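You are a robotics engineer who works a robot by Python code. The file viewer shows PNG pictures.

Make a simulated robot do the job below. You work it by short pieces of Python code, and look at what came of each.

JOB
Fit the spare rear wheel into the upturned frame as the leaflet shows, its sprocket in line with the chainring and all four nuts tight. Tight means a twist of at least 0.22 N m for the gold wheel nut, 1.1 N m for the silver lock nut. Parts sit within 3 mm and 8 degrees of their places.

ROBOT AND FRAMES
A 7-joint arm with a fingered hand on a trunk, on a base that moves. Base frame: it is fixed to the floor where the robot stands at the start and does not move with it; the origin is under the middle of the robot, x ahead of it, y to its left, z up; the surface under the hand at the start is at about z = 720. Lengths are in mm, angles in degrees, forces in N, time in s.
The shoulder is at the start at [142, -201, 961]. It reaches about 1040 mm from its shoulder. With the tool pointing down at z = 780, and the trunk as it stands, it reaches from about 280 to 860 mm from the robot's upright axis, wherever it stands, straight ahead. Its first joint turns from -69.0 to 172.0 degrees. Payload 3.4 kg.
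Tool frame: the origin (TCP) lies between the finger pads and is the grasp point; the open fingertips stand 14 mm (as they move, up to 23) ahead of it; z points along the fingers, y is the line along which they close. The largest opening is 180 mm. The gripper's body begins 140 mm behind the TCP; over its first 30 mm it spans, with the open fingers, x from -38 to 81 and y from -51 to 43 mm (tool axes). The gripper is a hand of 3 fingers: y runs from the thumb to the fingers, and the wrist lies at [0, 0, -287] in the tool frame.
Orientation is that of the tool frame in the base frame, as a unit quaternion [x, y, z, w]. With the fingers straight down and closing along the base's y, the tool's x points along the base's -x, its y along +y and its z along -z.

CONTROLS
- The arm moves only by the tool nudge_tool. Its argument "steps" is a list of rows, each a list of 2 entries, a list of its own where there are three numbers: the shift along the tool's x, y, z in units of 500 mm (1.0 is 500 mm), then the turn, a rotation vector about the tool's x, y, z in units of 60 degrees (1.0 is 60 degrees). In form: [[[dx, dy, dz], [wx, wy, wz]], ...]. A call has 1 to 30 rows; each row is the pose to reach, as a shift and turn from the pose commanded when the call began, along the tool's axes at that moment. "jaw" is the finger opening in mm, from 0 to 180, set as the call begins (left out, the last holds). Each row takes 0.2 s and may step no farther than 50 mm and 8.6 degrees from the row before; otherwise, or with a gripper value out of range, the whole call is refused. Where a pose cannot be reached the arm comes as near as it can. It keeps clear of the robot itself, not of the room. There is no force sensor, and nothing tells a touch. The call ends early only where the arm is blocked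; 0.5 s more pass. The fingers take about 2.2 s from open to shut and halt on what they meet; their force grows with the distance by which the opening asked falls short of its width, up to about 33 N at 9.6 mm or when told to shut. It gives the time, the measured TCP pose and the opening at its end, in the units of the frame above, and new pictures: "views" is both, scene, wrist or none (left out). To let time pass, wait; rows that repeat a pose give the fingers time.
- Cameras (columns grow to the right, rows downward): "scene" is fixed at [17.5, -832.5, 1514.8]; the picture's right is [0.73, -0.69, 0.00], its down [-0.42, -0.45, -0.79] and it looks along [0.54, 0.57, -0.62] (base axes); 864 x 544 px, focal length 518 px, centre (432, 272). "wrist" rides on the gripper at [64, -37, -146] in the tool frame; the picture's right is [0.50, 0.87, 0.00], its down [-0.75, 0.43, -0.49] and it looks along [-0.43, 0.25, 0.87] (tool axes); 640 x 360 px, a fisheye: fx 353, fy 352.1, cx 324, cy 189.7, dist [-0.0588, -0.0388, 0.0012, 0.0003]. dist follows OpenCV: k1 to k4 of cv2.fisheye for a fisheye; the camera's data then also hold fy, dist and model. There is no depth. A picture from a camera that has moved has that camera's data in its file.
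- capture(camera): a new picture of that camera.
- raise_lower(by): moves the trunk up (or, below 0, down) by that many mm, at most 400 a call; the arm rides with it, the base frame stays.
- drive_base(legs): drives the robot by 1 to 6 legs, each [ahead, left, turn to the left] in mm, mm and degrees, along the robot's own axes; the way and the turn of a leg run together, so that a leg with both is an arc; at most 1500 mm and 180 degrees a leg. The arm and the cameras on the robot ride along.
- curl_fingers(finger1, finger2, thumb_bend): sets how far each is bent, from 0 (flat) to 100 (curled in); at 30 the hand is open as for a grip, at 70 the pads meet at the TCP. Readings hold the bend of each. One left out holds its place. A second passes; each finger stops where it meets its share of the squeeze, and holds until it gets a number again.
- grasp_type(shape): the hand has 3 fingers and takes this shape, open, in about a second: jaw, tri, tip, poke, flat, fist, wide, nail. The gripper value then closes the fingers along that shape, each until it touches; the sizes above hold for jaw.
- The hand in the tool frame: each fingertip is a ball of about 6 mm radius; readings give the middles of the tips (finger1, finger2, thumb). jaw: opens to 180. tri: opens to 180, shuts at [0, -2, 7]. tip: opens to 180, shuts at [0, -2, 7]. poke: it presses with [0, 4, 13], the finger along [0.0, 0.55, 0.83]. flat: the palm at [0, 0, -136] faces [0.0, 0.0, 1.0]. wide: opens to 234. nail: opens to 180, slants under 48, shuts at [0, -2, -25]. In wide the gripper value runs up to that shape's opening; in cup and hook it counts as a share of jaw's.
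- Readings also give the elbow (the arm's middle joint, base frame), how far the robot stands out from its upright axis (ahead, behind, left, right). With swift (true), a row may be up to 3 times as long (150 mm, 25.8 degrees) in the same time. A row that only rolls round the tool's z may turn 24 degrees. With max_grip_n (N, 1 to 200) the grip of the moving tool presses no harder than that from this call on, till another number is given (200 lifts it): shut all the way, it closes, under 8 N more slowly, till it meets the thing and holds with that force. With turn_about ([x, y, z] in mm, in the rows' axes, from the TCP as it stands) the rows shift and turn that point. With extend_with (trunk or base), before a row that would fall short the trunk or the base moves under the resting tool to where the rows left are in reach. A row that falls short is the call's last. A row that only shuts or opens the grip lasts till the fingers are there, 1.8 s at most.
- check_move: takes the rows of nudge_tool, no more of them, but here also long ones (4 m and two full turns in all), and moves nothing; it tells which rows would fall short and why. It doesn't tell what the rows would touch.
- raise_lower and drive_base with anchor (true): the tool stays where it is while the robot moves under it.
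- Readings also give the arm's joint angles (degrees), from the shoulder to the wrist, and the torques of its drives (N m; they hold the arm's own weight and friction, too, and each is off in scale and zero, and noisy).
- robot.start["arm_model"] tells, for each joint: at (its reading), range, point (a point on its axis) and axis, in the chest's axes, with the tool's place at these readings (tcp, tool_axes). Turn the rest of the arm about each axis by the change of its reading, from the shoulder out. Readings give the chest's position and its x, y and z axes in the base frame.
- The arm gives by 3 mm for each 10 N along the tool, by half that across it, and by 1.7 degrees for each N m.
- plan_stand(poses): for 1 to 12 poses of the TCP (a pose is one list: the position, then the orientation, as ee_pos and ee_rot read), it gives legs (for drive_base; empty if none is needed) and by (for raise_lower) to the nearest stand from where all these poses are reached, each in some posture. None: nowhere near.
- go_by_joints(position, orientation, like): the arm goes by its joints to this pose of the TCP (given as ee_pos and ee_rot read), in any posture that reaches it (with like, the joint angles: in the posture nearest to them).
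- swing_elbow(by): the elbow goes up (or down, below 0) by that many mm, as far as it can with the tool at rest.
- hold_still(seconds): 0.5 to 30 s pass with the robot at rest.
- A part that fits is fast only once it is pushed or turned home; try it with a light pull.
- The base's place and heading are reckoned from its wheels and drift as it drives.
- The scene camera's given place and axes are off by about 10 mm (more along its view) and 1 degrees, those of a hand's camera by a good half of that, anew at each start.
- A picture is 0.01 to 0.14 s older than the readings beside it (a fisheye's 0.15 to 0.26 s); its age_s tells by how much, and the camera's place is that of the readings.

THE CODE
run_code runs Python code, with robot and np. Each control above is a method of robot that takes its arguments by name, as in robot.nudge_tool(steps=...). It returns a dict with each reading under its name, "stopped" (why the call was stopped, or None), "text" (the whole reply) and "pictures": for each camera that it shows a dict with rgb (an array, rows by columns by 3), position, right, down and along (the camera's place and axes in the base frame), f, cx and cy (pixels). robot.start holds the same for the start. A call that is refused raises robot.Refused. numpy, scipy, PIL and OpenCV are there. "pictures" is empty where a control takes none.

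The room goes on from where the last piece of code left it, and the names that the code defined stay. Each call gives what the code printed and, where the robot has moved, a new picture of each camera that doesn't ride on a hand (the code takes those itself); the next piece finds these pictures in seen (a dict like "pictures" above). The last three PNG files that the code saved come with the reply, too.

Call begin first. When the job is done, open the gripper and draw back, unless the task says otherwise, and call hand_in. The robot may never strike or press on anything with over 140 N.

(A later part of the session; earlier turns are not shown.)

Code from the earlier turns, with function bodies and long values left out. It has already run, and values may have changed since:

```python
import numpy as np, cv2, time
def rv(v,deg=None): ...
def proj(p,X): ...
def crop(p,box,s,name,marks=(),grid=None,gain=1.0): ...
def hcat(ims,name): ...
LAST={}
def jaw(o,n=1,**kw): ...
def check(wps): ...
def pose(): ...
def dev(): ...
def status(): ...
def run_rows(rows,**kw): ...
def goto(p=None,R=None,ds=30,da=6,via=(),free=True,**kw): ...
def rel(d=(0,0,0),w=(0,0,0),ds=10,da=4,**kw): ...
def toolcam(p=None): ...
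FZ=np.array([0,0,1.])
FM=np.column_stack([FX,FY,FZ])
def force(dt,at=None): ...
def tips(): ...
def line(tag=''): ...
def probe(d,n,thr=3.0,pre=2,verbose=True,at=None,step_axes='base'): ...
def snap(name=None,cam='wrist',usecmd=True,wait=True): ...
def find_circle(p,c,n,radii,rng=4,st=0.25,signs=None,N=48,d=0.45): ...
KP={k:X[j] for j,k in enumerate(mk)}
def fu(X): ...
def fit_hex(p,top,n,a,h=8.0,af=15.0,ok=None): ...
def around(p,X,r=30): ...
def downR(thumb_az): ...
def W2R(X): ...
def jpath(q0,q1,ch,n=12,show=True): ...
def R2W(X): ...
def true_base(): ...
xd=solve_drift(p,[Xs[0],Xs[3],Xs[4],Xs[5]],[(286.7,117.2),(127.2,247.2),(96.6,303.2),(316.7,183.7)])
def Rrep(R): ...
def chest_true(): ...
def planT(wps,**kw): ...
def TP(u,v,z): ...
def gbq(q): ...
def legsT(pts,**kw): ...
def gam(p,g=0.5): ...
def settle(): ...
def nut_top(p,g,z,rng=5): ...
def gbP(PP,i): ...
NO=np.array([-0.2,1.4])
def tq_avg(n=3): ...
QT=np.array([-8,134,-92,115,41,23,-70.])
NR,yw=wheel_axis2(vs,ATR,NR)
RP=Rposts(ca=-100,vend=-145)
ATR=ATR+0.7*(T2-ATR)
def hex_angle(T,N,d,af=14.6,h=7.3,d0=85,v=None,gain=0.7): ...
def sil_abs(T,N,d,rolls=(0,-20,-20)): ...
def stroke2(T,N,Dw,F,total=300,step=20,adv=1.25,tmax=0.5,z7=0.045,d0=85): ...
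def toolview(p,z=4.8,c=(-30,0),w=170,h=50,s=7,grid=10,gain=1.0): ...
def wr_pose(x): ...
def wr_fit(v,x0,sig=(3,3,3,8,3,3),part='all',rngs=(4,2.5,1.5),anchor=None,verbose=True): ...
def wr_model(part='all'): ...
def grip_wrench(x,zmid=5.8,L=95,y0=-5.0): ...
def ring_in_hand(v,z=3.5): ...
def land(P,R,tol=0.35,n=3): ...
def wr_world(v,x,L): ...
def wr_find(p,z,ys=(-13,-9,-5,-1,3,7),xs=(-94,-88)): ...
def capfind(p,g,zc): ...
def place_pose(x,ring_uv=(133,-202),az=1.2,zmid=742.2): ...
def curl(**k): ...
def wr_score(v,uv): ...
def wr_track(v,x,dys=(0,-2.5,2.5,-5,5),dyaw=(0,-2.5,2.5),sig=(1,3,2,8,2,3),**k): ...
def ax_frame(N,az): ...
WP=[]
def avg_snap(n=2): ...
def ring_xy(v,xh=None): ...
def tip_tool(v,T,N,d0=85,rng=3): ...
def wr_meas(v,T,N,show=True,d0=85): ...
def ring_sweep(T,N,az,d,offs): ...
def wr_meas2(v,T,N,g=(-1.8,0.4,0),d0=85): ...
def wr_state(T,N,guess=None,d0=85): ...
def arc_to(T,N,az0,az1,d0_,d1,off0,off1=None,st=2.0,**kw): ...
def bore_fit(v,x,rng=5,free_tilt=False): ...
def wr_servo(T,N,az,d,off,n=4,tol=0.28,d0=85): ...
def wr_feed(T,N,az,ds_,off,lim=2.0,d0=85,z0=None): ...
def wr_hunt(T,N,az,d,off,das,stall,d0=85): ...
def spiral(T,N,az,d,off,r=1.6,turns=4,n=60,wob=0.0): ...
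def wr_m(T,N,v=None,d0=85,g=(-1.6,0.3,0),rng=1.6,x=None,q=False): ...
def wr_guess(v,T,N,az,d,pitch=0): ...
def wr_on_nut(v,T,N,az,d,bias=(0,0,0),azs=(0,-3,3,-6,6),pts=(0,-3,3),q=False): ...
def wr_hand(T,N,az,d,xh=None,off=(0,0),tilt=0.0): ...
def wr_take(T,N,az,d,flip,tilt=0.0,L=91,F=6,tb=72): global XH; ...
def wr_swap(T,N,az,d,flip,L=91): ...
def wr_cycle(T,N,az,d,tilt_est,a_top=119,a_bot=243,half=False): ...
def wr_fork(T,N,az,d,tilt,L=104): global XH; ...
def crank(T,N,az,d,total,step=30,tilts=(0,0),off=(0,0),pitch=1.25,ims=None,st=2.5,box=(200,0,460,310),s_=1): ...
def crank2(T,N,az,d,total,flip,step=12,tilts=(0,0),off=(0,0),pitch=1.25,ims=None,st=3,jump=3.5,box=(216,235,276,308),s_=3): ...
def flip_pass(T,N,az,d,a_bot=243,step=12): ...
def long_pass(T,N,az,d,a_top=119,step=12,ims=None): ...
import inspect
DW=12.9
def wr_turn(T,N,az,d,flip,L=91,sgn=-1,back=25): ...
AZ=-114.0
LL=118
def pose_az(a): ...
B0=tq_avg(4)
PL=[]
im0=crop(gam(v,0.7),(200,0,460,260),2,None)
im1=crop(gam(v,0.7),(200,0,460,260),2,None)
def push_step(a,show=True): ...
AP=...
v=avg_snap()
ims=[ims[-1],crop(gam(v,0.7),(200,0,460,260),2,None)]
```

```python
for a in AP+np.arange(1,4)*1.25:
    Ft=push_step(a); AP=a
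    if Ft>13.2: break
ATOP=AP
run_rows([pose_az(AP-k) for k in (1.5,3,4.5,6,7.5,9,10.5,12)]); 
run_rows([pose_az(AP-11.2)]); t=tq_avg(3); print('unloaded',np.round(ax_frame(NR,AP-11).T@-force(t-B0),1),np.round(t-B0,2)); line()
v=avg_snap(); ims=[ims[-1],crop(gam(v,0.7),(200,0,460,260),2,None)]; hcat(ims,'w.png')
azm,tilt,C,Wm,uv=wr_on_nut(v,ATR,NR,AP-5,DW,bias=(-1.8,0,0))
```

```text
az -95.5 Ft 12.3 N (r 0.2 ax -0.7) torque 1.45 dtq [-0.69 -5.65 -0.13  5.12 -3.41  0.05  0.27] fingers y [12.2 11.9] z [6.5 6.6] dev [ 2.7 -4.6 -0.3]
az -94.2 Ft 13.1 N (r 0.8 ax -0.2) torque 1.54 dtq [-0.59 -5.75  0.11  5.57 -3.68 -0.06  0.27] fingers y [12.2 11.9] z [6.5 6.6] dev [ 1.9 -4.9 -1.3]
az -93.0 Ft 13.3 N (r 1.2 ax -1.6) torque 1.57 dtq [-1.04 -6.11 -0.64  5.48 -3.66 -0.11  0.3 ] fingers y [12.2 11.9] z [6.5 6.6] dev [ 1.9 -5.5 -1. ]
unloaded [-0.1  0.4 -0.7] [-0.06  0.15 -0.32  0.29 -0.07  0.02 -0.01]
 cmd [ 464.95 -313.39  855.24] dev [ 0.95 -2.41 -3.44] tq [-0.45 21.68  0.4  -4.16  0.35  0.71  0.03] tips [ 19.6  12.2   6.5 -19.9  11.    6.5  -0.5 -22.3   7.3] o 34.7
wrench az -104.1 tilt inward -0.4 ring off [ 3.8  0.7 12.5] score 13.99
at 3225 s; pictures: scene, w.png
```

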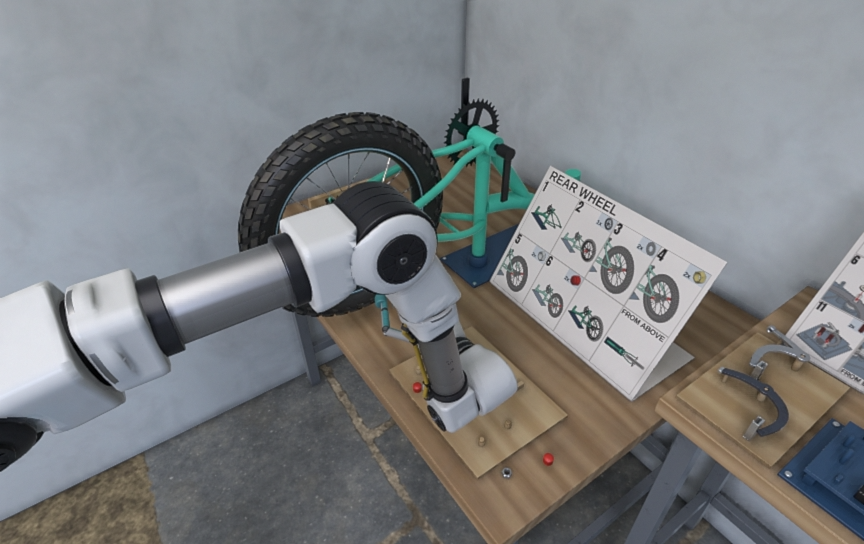

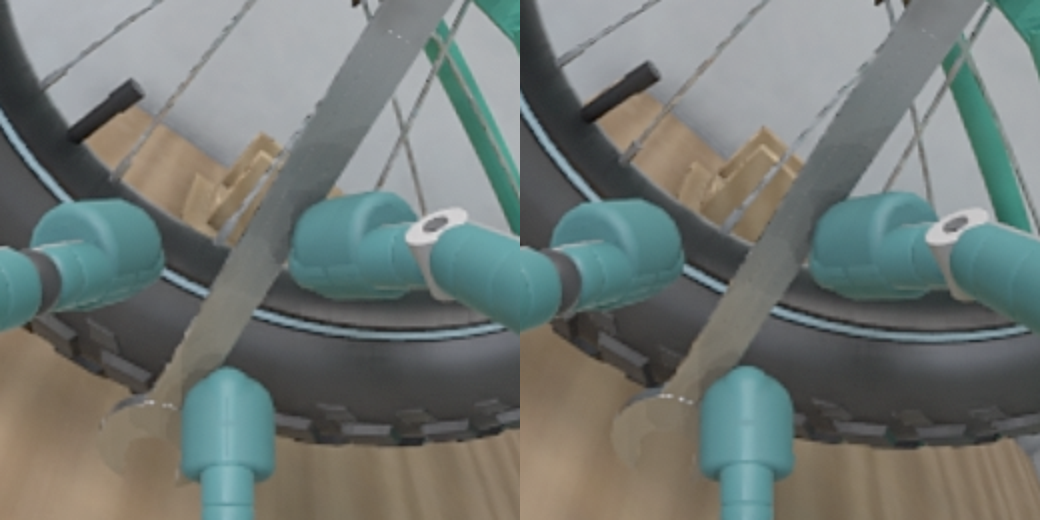

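```python
AZ=-104.0
jaw(62,1,max_grip_n=8); rel(NR*25,ds=6); status()
v=avg_snap(); azm,tilt,C,Wm,uv=wr_on_nut(v,ATR,NR,AZ,DW,bias=(-1.8,0,0))
crop(gam(v,0.7),(0,0,640,360),2,'w.png',marks=list(uv[::3]))
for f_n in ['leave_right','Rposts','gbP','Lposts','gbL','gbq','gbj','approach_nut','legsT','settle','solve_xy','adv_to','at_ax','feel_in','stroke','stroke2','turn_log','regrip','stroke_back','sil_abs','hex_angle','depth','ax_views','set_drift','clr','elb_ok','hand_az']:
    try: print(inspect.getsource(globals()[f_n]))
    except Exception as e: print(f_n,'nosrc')
```

```text
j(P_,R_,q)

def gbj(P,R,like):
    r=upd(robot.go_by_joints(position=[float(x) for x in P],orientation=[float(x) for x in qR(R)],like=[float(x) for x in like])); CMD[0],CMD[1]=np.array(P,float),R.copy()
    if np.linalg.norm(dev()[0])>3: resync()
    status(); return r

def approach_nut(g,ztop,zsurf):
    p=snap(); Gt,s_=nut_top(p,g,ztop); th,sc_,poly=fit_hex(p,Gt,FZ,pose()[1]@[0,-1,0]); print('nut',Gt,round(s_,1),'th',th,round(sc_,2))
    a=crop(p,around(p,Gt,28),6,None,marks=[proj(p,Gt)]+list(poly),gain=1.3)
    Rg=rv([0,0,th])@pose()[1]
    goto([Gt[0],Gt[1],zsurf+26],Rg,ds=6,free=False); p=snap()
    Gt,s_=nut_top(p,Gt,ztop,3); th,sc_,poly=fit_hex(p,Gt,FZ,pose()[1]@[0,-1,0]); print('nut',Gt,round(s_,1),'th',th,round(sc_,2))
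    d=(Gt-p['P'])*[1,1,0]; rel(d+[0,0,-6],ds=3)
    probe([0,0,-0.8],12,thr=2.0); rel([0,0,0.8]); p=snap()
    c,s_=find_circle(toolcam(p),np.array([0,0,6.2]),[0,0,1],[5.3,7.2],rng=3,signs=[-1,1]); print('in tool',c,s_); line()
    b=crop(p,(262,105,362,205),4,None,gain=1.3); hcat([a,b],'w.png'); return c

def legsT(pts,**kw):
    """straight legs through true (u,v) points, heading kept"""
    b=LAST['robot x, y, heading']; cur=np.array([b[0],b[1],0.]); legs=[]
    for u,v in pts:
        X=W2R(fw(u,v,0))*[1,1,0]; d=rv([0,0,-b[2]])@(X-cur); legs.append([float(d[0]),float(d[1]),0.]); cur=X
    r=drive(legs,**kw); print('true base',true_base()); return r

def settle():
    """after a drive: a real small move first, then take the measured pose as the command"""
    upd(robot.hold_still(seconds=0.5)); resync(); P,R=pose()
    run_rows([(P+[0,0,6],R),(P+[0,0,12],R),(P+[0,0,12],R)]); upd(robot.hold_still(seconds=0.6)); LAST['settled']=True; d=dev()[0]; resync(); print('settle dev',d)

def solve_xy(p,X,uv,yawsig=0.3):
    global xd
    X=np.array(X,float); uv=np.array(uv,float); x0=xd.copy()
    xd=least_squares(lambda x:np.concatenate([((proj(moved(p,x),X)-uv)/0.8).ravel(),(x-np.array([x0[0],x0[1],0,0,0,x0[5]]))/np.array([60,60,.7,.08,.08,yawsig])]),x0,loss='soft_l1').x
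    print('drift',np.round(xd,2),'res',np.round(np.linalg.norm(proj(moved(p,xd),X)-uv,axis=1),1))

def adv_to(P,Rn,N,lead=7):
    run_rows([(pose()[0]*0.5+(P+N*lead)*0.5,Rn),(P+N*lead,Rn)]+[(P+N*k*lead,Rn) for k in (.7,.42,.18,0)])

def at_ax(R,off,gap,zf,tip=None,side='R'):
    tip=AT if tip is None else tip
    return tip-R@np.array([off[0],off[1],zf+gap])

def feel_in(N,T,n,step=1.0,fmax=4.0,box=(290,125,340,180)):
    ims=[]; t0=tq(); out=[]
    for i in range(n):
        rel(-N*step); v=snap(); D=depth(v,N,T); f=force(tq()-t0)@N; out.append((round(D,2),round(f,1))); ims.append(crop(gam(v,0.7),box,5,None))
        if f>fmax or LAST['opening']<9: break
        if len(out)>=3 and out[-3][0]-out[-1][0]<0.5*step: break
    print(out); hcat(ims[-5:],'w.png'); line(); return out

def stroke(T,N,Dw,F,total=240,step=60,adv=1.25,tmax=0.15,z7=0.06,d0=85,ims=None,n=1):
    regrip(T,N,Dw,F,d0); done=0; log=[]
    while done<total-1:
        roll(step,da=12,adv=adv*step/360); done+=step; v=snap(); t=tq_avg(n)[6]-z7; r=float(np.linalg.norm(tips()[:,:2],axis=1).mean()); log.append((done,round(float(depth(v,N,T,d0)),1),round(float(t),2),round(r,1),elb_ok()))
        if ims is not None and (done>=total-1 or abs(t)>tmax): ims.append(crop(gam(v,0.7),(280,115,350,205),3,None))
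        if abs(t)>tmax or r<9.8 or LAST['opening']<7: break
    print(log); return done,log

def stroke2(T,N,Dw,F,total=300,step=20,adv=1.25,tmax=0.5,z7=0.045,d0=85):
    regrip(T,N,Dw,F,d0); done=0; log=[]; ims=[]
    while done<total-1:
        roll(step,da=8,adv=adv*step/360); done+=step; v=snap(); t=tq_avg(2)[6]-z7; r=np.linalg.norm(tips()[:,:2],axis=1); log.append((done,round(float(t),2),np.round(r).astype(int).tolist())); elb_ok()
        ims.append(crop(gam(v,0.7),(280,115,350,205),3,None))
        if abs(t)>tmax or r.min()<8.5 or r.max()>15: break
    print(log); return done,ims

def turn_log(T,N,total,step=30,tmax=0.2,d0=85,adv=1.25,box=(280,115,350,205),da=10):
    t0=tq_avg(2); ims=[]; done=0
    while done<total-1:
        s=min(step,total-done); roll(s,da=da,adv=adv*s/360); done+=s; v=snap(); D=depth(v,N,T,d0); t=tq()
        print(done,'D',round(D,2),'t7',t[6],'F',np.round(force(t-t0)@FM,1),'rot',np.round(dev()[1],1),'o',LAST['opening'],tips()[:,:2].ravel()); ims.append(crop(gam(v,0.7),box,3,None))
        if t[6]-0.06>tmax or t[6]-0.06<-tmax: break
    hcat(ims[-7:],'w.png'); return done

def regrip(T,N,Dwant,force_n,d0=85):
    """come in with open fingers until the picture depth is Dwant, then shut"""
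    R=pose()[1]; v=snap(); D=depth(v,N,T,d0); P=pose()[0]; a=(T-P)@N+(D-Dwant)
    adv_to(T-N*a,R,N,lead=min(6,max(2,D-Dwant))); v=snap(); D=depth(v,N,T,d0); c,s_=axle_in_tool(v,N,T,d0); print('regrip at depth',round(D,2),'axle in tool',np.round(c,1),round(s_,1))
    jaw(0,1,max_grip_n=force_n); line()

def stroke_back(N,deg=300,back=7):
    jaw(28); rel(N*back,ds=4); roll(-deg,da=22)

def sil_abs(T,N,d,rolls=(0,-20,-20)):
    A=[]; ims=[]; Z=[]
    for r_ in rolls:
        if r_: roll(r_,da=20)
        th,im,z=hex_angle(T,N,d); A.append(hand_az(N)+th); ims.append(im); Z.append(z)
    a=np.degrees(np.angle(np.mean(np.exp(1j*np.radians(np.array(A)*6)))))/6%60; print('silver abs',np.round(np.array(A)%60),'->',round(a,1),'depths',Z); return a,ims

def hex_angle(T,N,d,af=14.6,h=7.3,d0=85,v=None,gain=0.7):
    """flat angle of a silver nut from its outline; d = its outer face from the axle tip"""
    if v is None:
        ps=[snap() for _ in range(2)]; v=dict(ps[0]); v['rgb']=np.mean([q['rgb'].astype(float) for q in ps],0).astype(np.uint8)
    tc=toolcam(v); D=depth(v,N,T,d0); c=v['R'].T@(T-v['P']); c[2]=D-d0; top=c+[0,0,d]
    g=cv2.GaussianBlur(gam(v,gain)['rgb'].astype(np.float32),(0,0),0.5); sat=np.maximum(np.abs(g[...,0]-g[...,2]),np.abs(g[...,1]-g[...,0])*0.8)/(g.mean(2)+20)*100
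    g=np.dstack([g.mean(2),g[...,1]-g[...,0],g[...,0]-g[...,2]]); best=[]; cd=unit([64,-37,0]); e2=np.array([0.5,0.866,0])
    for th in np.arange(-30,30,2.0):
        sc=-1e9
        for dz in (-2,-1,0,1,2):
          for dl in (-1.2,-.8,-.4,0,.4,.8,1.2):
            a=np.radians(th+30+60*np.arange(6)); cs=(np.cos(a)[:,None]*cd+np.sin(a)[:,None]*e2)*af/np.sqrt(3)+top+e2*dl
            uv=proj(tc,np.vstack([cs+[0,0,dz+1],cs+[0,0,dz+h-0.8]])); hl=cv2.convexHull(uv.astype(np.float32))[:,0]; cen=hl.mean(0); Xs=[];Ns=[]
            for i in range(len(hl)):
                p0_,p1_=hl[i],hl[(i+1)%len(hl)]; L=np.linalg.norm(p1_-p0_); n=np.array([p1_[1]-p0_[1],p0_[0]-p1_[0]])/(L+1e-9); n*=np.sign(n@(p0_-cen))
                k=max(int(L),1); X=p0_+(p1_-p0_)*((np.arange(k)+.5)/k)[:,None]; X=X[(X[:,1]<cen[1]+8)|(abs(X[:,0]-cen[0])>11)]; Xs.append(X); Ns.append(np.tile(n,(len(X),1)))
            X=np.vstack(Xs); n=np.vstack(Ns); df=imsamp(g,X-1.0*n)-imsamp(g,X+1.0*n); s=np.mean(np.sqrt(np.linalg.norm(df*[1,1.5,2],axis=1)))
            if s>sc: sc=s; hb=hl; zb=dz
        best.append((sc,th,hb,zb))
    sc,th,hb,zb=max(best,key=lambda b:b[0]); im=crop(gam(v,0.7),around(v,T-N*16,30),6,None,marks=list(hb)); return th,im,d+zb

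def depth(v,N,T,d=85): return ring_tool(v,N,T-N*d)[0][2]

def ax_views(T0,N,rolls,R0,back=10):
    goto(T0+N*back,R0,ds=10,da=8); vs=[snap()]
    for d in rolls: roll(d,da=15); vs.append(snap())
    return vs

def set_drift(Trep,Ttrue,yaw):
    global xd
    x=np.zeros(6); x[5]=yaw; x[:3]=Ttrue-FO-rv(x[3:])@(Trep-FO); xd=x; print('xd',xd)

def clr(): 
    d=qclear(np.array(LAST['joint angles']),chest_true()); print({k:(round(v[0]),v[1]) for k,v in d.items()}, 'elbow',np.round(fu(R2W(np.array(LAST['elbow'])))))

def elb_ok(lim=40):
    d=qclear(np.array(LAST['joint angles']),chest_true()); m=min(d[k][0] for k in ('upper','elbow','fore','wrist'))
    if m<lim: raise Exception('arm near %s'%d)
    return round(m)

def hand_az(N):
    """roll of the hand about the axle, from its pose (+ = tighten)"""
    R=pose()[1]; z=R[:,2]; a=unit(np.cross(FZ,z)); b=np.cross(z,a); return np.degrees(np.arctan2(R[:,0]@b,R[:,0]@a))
at 3228 s; pictures: scene, w.png
```

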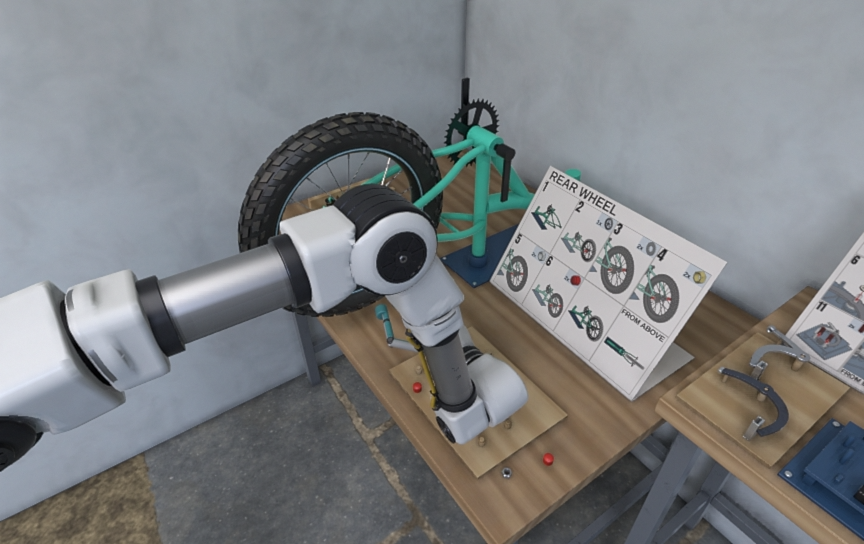

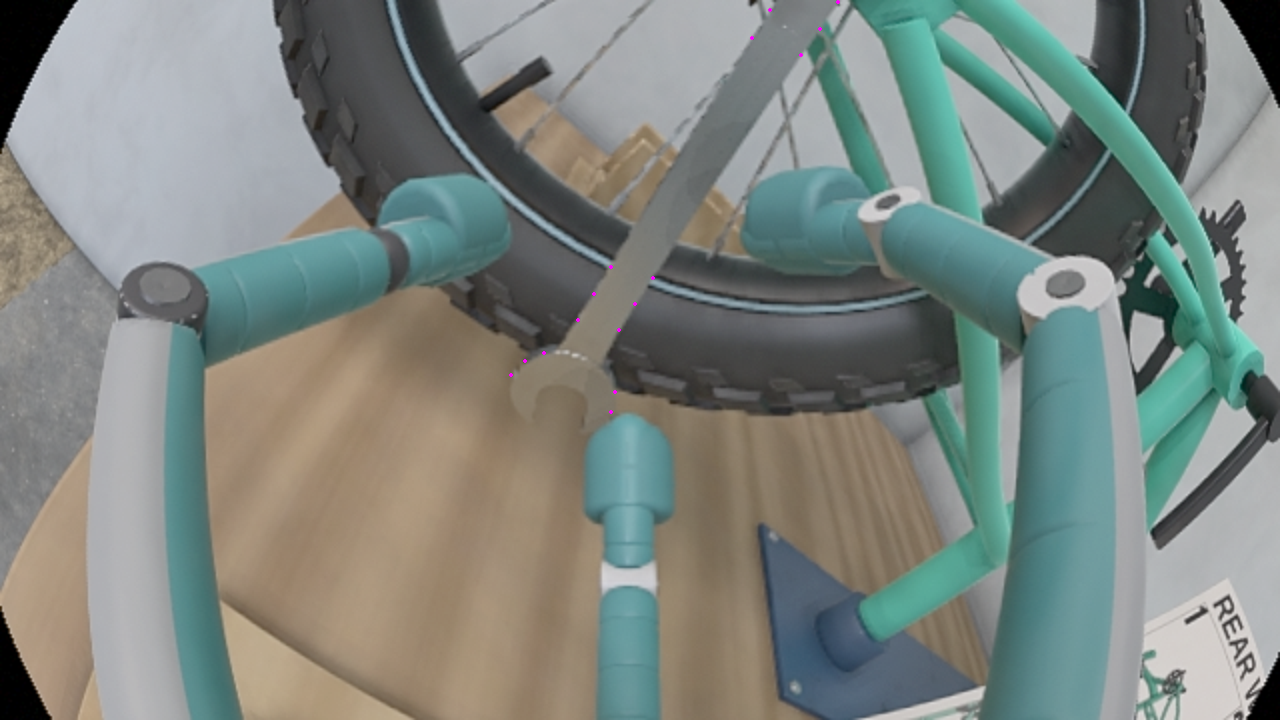

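```python
azm,tilt,v,uv=wr_turn(ATR,NR,AZ,DW,False,L=91,sgn=-1); status()
a=crop(gam(v,0.7),(180,0,460,310),2,None,marks=list(uv[::3])); b=crop(gam(v,0.7),(210,220,280,290),8,None); hcat([a,b],'w.png')
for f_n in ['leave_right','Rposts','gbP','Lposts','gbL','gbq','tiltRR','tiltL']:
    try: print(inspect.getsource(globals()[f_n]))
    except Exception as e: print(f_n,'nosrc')
print([ (np.round(fu(R2W(p[0]))),np.round(p[2])) for p in WP]); print([ (np.round(fu(R2W(p[0]))),np.round(p[2])) for p in RP]); print(np.round(QT))
```

```text
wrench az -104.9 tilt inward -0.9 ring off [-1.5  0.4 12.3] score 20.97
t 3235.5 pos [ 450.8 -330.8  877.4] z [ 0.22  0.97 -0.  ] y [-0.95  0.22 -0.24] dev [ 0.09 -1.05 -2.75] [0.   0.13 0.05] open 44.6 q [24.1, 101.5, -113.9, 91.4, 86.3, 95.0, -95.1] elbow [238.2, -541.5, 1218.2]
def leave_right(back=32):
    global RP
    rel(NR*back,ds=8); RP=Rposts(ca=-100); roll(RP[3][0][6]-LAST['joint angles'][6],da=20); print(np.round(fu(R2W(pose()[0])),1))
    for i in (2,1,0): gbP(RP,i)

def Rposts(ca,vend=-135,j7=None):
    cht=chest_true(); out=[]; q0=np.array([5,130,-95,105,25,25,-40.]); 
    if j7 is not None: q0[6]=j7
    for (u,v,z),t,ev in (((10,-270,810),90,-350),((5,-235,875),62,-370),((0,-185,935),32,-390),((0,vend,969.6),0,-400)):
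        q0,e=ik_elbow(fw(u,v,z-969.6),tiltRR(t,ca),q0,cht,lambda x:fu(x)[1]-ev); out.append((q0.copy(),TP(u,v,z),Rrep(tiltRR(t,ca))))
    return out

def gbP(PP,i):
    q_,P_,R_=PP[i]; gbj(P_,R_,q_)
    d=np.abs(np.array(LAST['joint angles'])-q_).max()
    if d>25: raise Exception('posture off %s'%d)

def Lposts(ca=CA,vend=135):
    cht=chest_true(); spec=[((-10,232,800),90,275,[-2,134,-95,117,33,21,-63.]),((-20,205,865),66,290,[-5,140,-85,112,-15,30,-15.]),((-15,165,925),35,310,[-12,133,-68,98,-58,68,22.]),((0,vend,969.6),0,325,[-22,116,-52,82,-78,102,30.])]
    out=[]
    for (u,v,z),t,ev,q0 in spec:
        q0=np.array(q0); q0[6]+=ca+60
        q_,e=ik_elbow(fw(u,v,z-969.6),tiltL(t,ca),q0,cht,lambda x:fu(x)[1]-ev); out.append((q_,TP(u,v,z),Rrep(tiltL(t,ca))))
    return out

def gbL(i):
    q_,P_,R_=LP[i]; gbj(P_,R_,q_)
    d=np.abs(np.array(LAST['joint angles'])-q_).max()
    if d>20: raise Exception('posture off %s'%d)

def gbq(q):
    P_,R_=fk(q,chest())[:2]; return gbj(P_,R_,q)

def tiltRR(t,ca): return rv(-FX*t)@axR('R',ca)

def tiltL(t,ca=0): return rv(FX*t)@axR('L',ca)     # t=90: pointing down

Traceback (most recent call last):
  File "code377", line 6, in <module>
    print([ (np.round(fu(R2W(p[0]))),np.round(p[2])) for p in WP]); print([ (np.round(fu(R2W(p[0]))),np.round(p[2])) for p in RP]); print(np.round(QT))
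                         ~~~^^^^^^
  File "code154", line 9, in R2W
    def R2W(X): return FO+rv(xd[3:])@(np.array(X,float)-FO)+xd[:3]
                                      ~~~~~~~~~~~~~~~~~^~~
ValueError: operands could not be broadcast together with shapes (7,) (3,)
at 3236 s; pictures: scene, w.png
```

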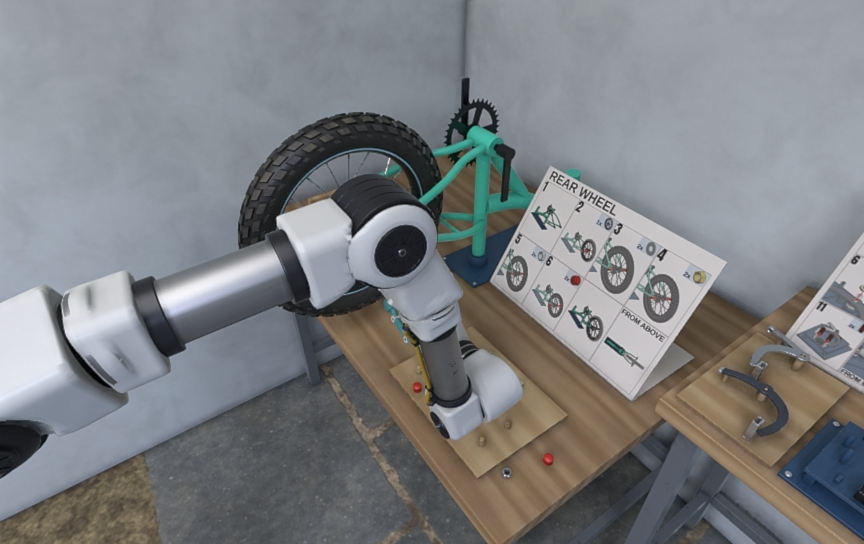

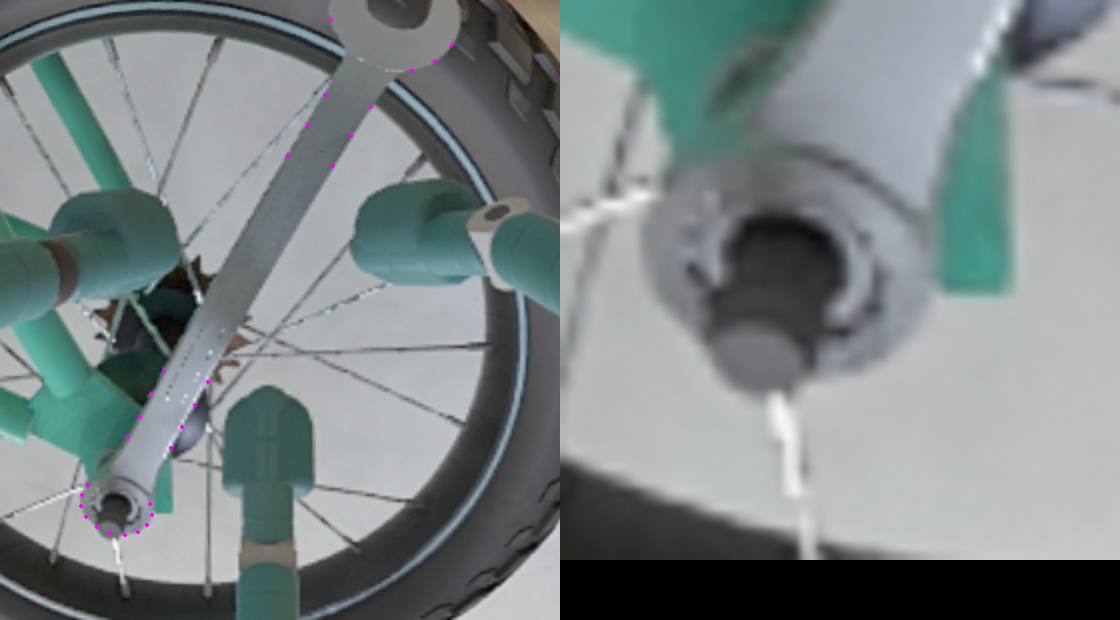

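```python
print([ (np.round(fu(R2W(p[1]))),np.round(p[0])) for p in WP]); print([ (np.round(fu(R2W(p[1]))),np.round(p[0])) for p in RP]); print(np.round(QT), np.round(fu(R2W(pose()[0]))))
print({k:np.round(fu(x),1) for k,x in KP.items()}); print(NO, LAST['joint angles'], true_base())
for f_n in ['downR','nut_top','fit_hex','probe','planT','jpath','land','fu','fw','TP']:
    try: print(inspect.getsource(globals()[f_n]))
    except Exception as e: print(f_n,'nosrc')
```

```text
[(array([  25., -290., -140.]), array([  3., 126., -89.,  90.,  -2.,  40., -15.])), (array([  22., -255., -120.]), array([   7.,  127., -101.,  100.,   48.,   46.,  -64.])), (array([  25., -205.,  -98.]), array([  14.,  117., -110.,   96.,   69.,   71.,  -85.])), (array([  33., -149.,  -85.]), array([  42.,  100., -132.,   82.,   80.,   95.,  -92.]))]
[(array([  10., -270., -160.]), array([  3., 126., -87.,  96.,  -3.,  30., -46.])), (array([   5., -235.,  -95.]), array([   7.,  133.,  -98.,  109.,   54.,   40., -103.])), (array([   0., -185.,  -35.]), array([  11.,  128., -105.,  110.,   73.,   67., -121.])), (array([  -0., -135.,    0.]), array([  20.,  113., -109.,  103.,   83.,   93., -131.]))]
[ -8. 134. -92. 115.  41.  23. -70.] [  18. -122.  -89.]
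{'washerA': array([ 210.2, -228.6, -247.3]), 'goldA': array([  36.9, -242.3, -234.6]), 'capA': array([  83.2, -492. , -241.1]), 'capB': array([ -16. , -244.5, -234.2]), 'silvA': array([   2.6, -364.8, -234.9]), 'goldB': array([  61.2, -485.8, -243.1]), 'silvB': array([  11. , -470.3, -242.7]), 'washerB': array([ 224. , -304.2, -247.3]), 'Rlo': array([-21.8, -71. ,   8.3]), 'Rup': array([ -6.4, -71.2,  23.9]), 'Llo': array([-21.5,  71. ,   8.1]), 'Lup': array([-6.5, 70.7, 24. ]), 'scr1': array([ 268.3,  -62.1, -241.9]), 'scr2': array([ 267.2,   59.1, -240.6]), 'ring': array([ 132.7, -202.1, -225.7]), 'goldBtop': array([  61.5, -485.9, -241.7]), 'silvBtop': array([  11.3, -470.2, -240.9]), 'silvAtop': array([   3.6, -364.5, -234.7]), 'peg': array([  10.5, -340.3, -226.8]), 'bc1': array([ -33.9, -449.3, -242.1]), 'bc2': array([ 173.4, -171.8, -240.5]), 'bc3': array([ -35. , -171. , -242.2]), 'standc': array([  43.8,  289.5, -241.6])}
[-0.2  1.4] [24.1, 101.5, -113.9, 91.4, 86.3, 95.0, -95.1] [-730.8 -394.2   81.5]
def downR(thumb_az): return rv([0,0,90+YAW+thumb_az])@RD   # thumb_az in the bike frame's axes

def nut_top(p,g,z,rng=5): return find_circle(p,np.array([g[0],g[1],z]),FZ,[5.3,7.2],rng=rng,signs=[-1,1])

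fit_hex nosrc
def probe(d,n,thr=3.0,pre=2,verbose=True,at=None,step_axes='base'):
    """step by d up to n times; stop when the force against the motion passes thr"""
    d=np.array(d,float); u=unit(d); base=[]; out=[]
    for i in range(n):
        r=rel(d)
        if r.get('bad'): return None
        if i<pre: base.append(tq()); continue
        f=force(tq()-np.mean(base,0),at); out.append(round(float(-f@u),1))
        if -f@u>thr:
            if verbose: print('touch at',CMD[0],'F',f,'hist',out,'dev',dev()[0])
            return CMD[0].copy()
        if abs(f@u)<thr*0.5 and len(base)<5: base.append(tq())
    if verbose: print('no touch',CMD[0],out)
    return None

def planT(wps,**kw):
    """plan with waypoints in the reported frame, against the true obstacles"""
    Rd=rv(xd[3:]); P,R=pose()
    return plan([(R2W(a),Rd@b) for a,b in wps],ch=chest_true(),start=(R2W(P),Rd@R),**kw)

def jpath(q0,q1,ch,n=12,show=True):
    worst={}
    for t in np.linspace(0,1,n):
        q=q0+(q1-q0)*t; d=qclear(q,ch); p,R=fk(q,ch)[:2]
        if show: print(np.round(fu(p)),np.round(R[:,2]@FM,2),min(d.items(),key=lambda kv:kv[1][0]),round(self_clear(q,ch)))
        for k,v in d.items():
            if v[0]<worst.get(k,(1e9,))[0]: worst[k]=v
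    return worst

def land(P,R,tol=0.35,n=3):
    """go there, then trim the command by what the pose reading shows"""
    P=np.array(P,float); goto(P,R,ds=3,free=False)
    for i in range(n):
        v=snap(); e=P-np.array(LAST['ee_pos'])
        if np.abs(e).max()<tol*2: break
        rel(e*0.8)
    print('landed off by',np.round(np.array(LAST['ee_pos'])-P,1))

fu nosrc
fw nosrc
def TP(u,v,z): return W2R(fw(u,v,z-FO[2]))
at 3236 s; pictures: none, as the robot has not moved
```

```python
rel(NR*25,ds=8); jaw(25,1,max_grip_n=8)
for i in (3,2,1,0): gbP(WP,i)
for a in (0,30,-90): print(a, np.round(-Rrep(downR(a))[:,1]@rv(xd[3:]).T@FM,2))
print('now thumb', np.round(-pose()[1][:,1]@rv(xd[3:]).T@FM,2))
Rg=Rrep(downR(30)); Pg=TP(11,-470,790)
planT([(TP(15,-400,820),Rg),(Pg,Rg)]); check([(TP(15,-400,820),Rg),(Pg,Rg),(TP(11,-470,733),Rg)])
```

```text
t 3239.5 pos [ 457.4 -360.2  883.8] z [ 0.16  0.99 -0.03] y [-0.95  0.14 -0.29] dev [-1.68 -0.77 -0.17] [-0.12  0.14  0.17] open 24.1 q [38.2, 102.9, -128.1, 84.7, 79.5, 95.9, -92.1] elbow [230.5, -563.0, 1209.9]
t 3241.1 pos [ 438.4 -413.3  872.2] z [ 0.12  0.82 -0.55] y [-0.98  0.   -0.21] dev [-0.78 -0.85  0.71] [-0.14  0.03  0.15] open 24.1 q [16.0, 119.8, -111.4, 97.6, 67.6, 71.2, -84.4] elbow [200.9, -549.2, 1330.8]
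t 3242.4 pos [ 425.8 -460.7  849.9] z [ 0.03  0.45 -0.89] y [-0.99 -0.07 -0.07] dev [ 0.71 -0.18  0.41] [0.17 0.08 0.29] open 24.1 q [8.9, 129.1, -102.5, 100.7, 46.0, 47.1, -63.7] elbow [176.5, -519.2, 1389.2]
t 3244.3 pos [ 419.5 -495.2  830. ] z [-0.07 -0.01 -1.  ] y [-1.   -0.07  0.07] dev [-0.71  0.11  0.51] [ 0.21 -0.1  -0.1 ] open 24.1 q [5.6, 128.5, -90.4, 91.3, -2.0, 40.6, -15.3] elbow [186.6, -501.9, 1386.3]
0 [ 1. -0.  0.]
30 [0.87 0.5  0.  ]
-90 [-0. -1.  0.]
now thumb [ 0.96  0.29 -0.07]
ikerr 0.0 q [  34.  131. -122.   94.   -6.   31.  -45.] {'palm': (164, 'wheel'), 'cam': (200, 'table'), 'fing': (88, 'table'), 'upper': (367, 'wheel'), 'elbow': (334, 'wheel'), 'fore': (203, 'wheel'), 'wrist': (164, 'wheel')}
at 3244 s; pictures: scene
```

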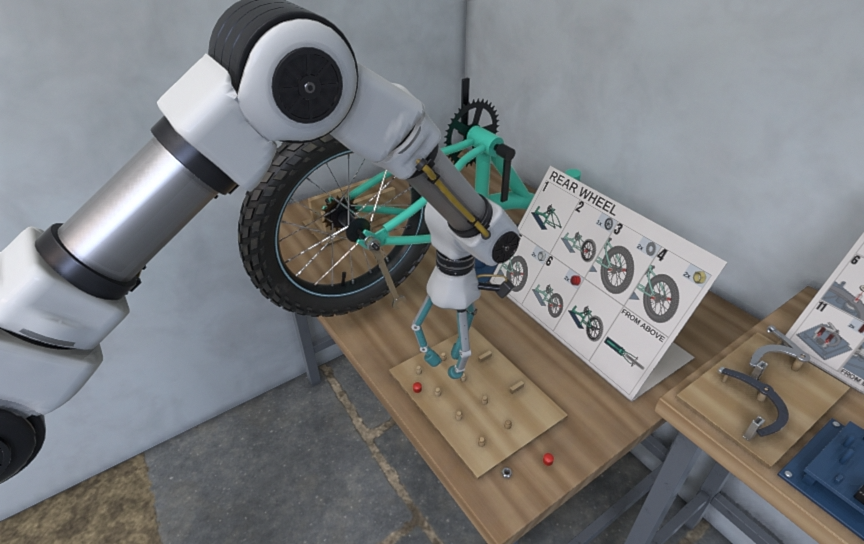

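```python
goto(Pg,Rg,via=[(TP(15,-400,820),Rg)]); status()
goto(TP(11,-470,765),Rg,ds=10); p=snap()
g=W2R(KP['silvBtop']); Gt,s_=nut_top(p,g,728.3,rng=6); th,sc_,poly=fit_hex(p,Gt,FZ,pose()[1]@[0,-1,0]); print(g,Gt,s_,th,sc_)
a=crop(p,around(p,Gt,28),6,None,marks=[proj(p,Gt)]+list(poly),gain=1.3); b=crop(p,(0,0,640,360),1.5,None,marks=[proj(p,W2R(KP[k])) for k in ('bc1','capA','peg')]); hcat([b,a],'w.png')
```

```text
t 3246.7 pos [ 366.6 -668.   789.7] z [-0. -0. -1.] y [-0.96 -0.29  0.  ] dev [ 0.15 -0.27  0.16] [-0.09  0.07 -0.06] open 24.1 q [33.9, 131.3, -122.0, 94.1, -6.6, 31.1, -44.7] elbow [138.3, -621.3, 1369.0]
[ 366.66 -667.95  728.2 ] [ 365.85 -668.05  728.3 ] 8.83673771987979 16.0 0.9081449508667001
at 3248 s; pictures: scene, w.png
```

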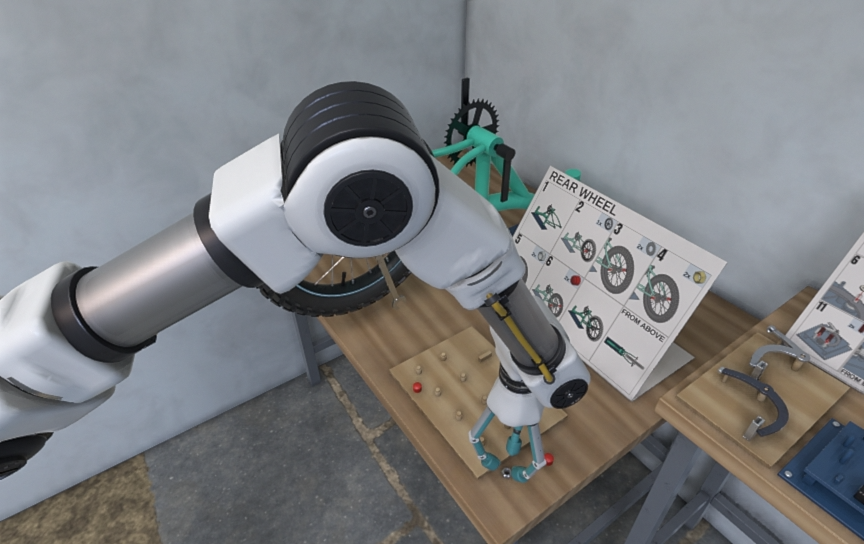

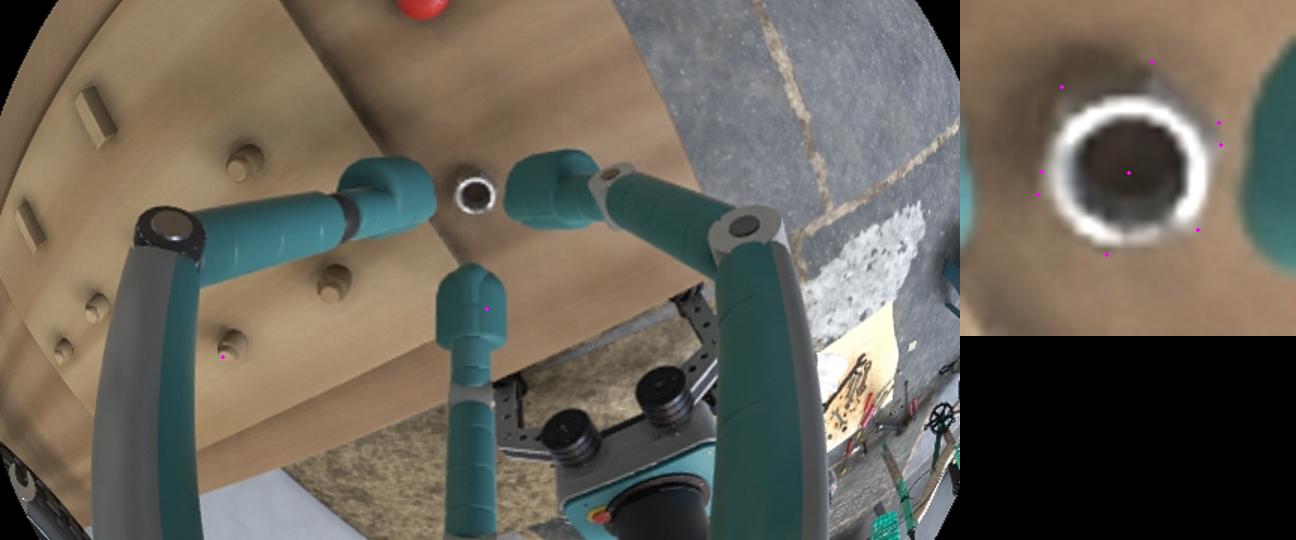

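```python
Rg2=rv([0,0,9])@Rg
goto([Gt[0],Gt[1],720+26],Rg2,ds=6,free=False); p=snap()
Gt,s_=nut_top(p,Gt,728.3,3); th,sc_,poly=fit_hex(p,Gt,FZ,pose()[1]@[0,-1,0]); print('nut',Gt,round(s_,1),'th',th,round(sc_,2))
a=crop(p,(262,105,362,205),4,None,marks=[proj(p,Gt)]+list(poly),gain=1.3)
d=(Gt-p['P'])*[1,1,0]; rel(d+[0,0,-6],ds=3)
probe([0,0,-0.8],12,thr=2.0); rel([0,0,0.8]); p=snap()
c,s_=find_circle(toolcam(p),np.array([0,0,6.2]),[0,0,1],[5.3,7.2],rng=3,signs=[-1,1]); print('in tool',c,s_); line()
b=crop(p,(262,105,362,205),4,None,gain=1.3); hcat([a,b],'w.png')
```

```text
nut [ 365.82 -668.38  728.3 ] 10.2 th 16.0 0.54
touch at [ 365.77 -669.02  733.6 ] F [-0.02 -0.21  2.92] hist [1.0, -1.0, 0.0, 1.8, 0.2, 2.9] dev [-0.37  0.22  1.5 ]
in tool [-0.23 -0.23  6.2 ] 10.188934338274272
 cmd [ 365.77 -669.02  734.4 ] dev [ 0.83  0.42 -0.1 ] tq [-6.43 16.69  1.62 -4.93  0.62 -0.01  0.02] tips [ 16.9  10.3   7.5 -16.    8.6   6.7   0.  -18.9   6.6] o 24.6
at 3256 s; pictures: scene, w.png
```

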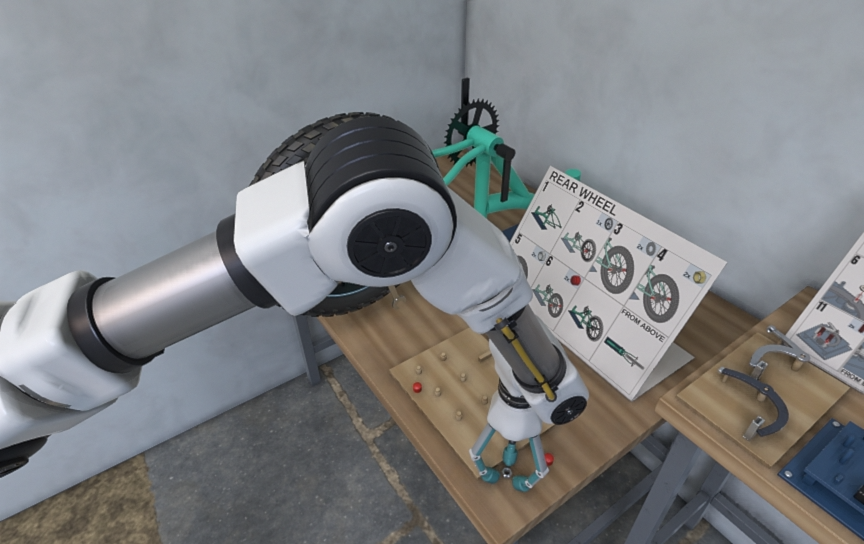

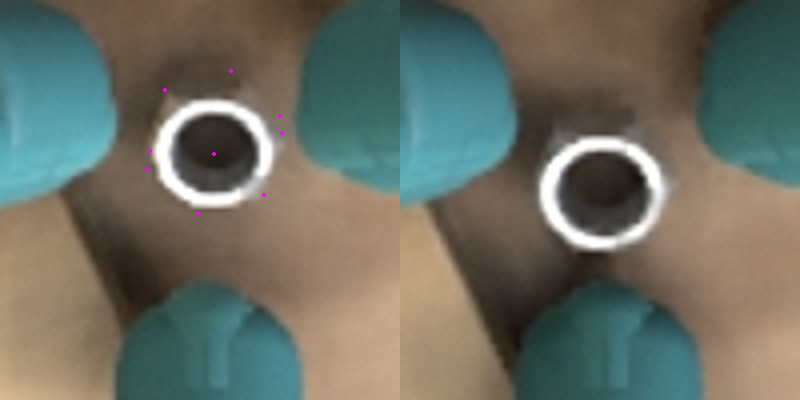

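```python
jaw(0,1,max_grip_n=6); line(); p0=snap()
run_rows([(pose()[0]+[0,0,k],pose()[1]) for k in (3,8,16,24,32,40)]); p=snap(); line()
c,s_=find_circle(toolcam(p),np.array([0,0,6.2]),[0,0,1],[5.3,7.2],rng=3,signs=[-1,1]); print('in tool',c,s_)
hcat([crop(p0,(262,105,362,205),4,None,gain=1.3),crop(p,(262,105,362,205),4,None,gain=1.3)],'w.png')
```

```text
cmd [ 365.77 -669.02  734.4 ] dev [ 0.63  0.42 -0.1 ] tq [-8.02 17.66  1.81 -4.86  0.57 -0.07  0.09] tips [ 11.5   6.3   7.   -8.7   6.3   6.8  -0.2 -11.4   6.2] o 13.5
 cmd [ 365.77 -669.02  774.4 ] dev [-1.17  0.22 -1.6 ] tq [-7.14 17.87  1.27 -6.11  0.66 -0.05  0.07] tips [ 11.5   6.3   7.   -8.7   6.3   6.8  -0.2 -11.4   6.2] o 13.5
in tool [0.44 0.85 6.2 ] 5.830548760494531
at 3260 s; pictures: scene, w.png
```

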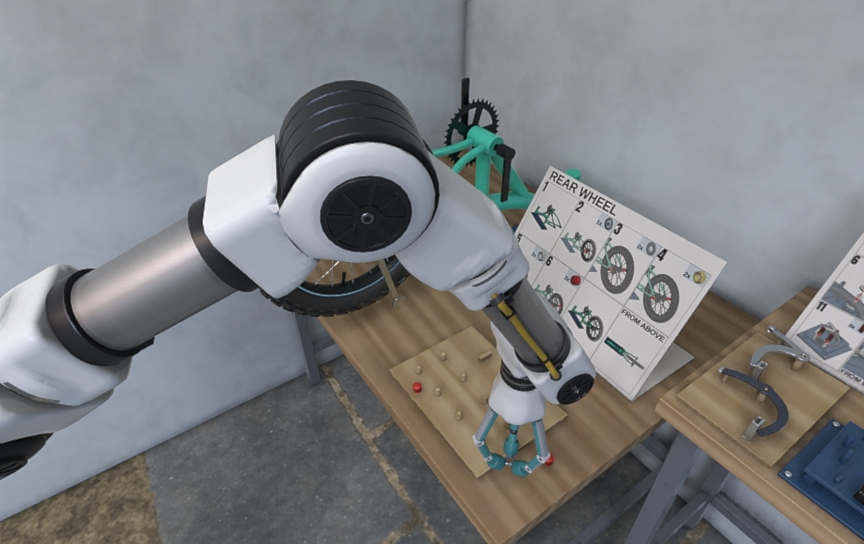

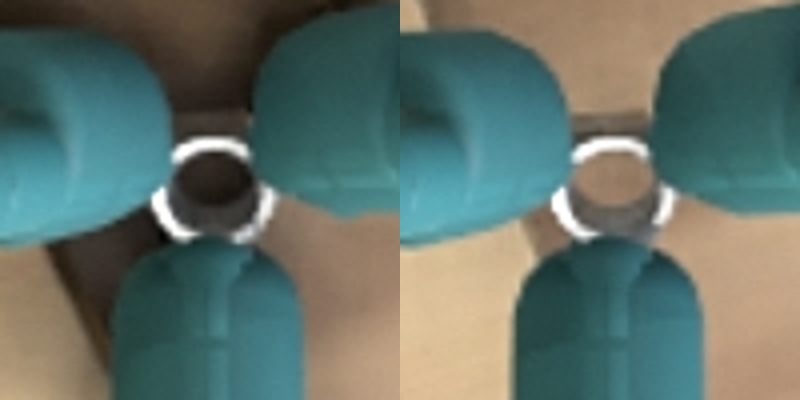

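```python
NOB=c[:2].copy()
goto(TP(11,-440,830),pose()[1],ds=15); status()
w=jpath(np.array(LAST['joint angles']),QT,chest_true(),n=6); print(w)
```

```text
t 3261.3 pos [ 372.1 -638.2  829.3] z [-0.  0. -1.] y [-0.9  -0.44  0.  ] dev [-0.74  0.15 -0.14] [ 0.11  0.07 -0.06] open 12.6 q [30.2, 135.0, -115.0, 95.6, -10.8, 34.8, -47.6] elbow [129.9, -610.3, 1394.9]
[   9. -443. -136.] [ 0.    0.01 -1.  ] ('fing', (131, 'table')) 211
[   9. -405. -129.] [ 0.01  0.04 -1.  ] ('fing', (137, 'table')) 210
[   5. -372. -128.] [ 0.02  0.06 -1.  ] ('fing', (137, 'table')) 210
[  -2. -349. -134.] [ 0.03  0.06 -1.  ] ('fing', (131, 'table')) 210
[ -12. -334. -145.] [ 0.03  0.04 -1.  ] ('fing', (121, 'table')) 212
[ -27. -331. -160.] [ 0.02  0.01 -1.  ] ('fing', (107, 'table')) 214
{'palm': (180, 'wheel'), 'cam': (221, 'table'), 'fing': (107, 'table'), 'upper': (340, 'wheel'), 'elbow': (301, 'wheel'), 'fore': (211, 'wheel'), 'wrist': (177, 'wheel')}
at 3261 s; pictures: scene
```

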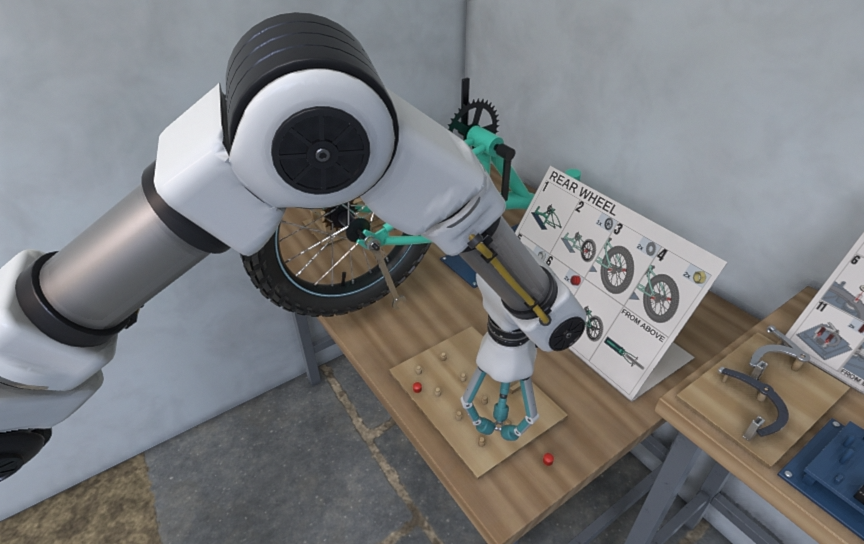

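```python
XD_R=xd.copy(); ATR_old,NR_old=ATR.copy(),NR.copy()
gbq(QT); tb_=true_base(); print(tb_)
r=legsT([(-1085,tb_[1]),(-1085,178),(-710,178)]); print(r['stopped']); settle(); line()
p=snap(); crop(p,(0,0,640,360),2,'w.png',marks=[proj(p,W2R(KP['standc']))]); print(proj(p,W2R(KP['standc'])))
```

```text
t 3264.1 pos [ 360.2 -523.5  807.9] z [ 0.03  0.01 -1.  ] y [-0.95 -0.3  -0.03] dev [-0.44  0.13 -0.84] [ 0.25 -0.05  0.25] open 12.5 q [-4.0, 134.3, -94.4, 115.0, 36.6, 22.2, -67.7] elbow [171.7, -460.3, 1414.7]
[-730.8 -394.1   81.5]
base [-194.9, 136.3, 77.7] None
true base [-715.3  184.5   82. ]
None
settle dev [-2.99  0.98  1.59]
 cmd [500.55  50.65 820.41] dev [-0.15 -0.15  0.49] tq [ 1.06 18.23 -2.04 -5.36  0.6  -0.07  0.05] tips [ 11.5   6.3   7.  -10.1   5.9   7.   -0.3 -12.5   6.6] o 12.5
[236.1   52.45]
at 3277 s; pictures: scene, w.png
```

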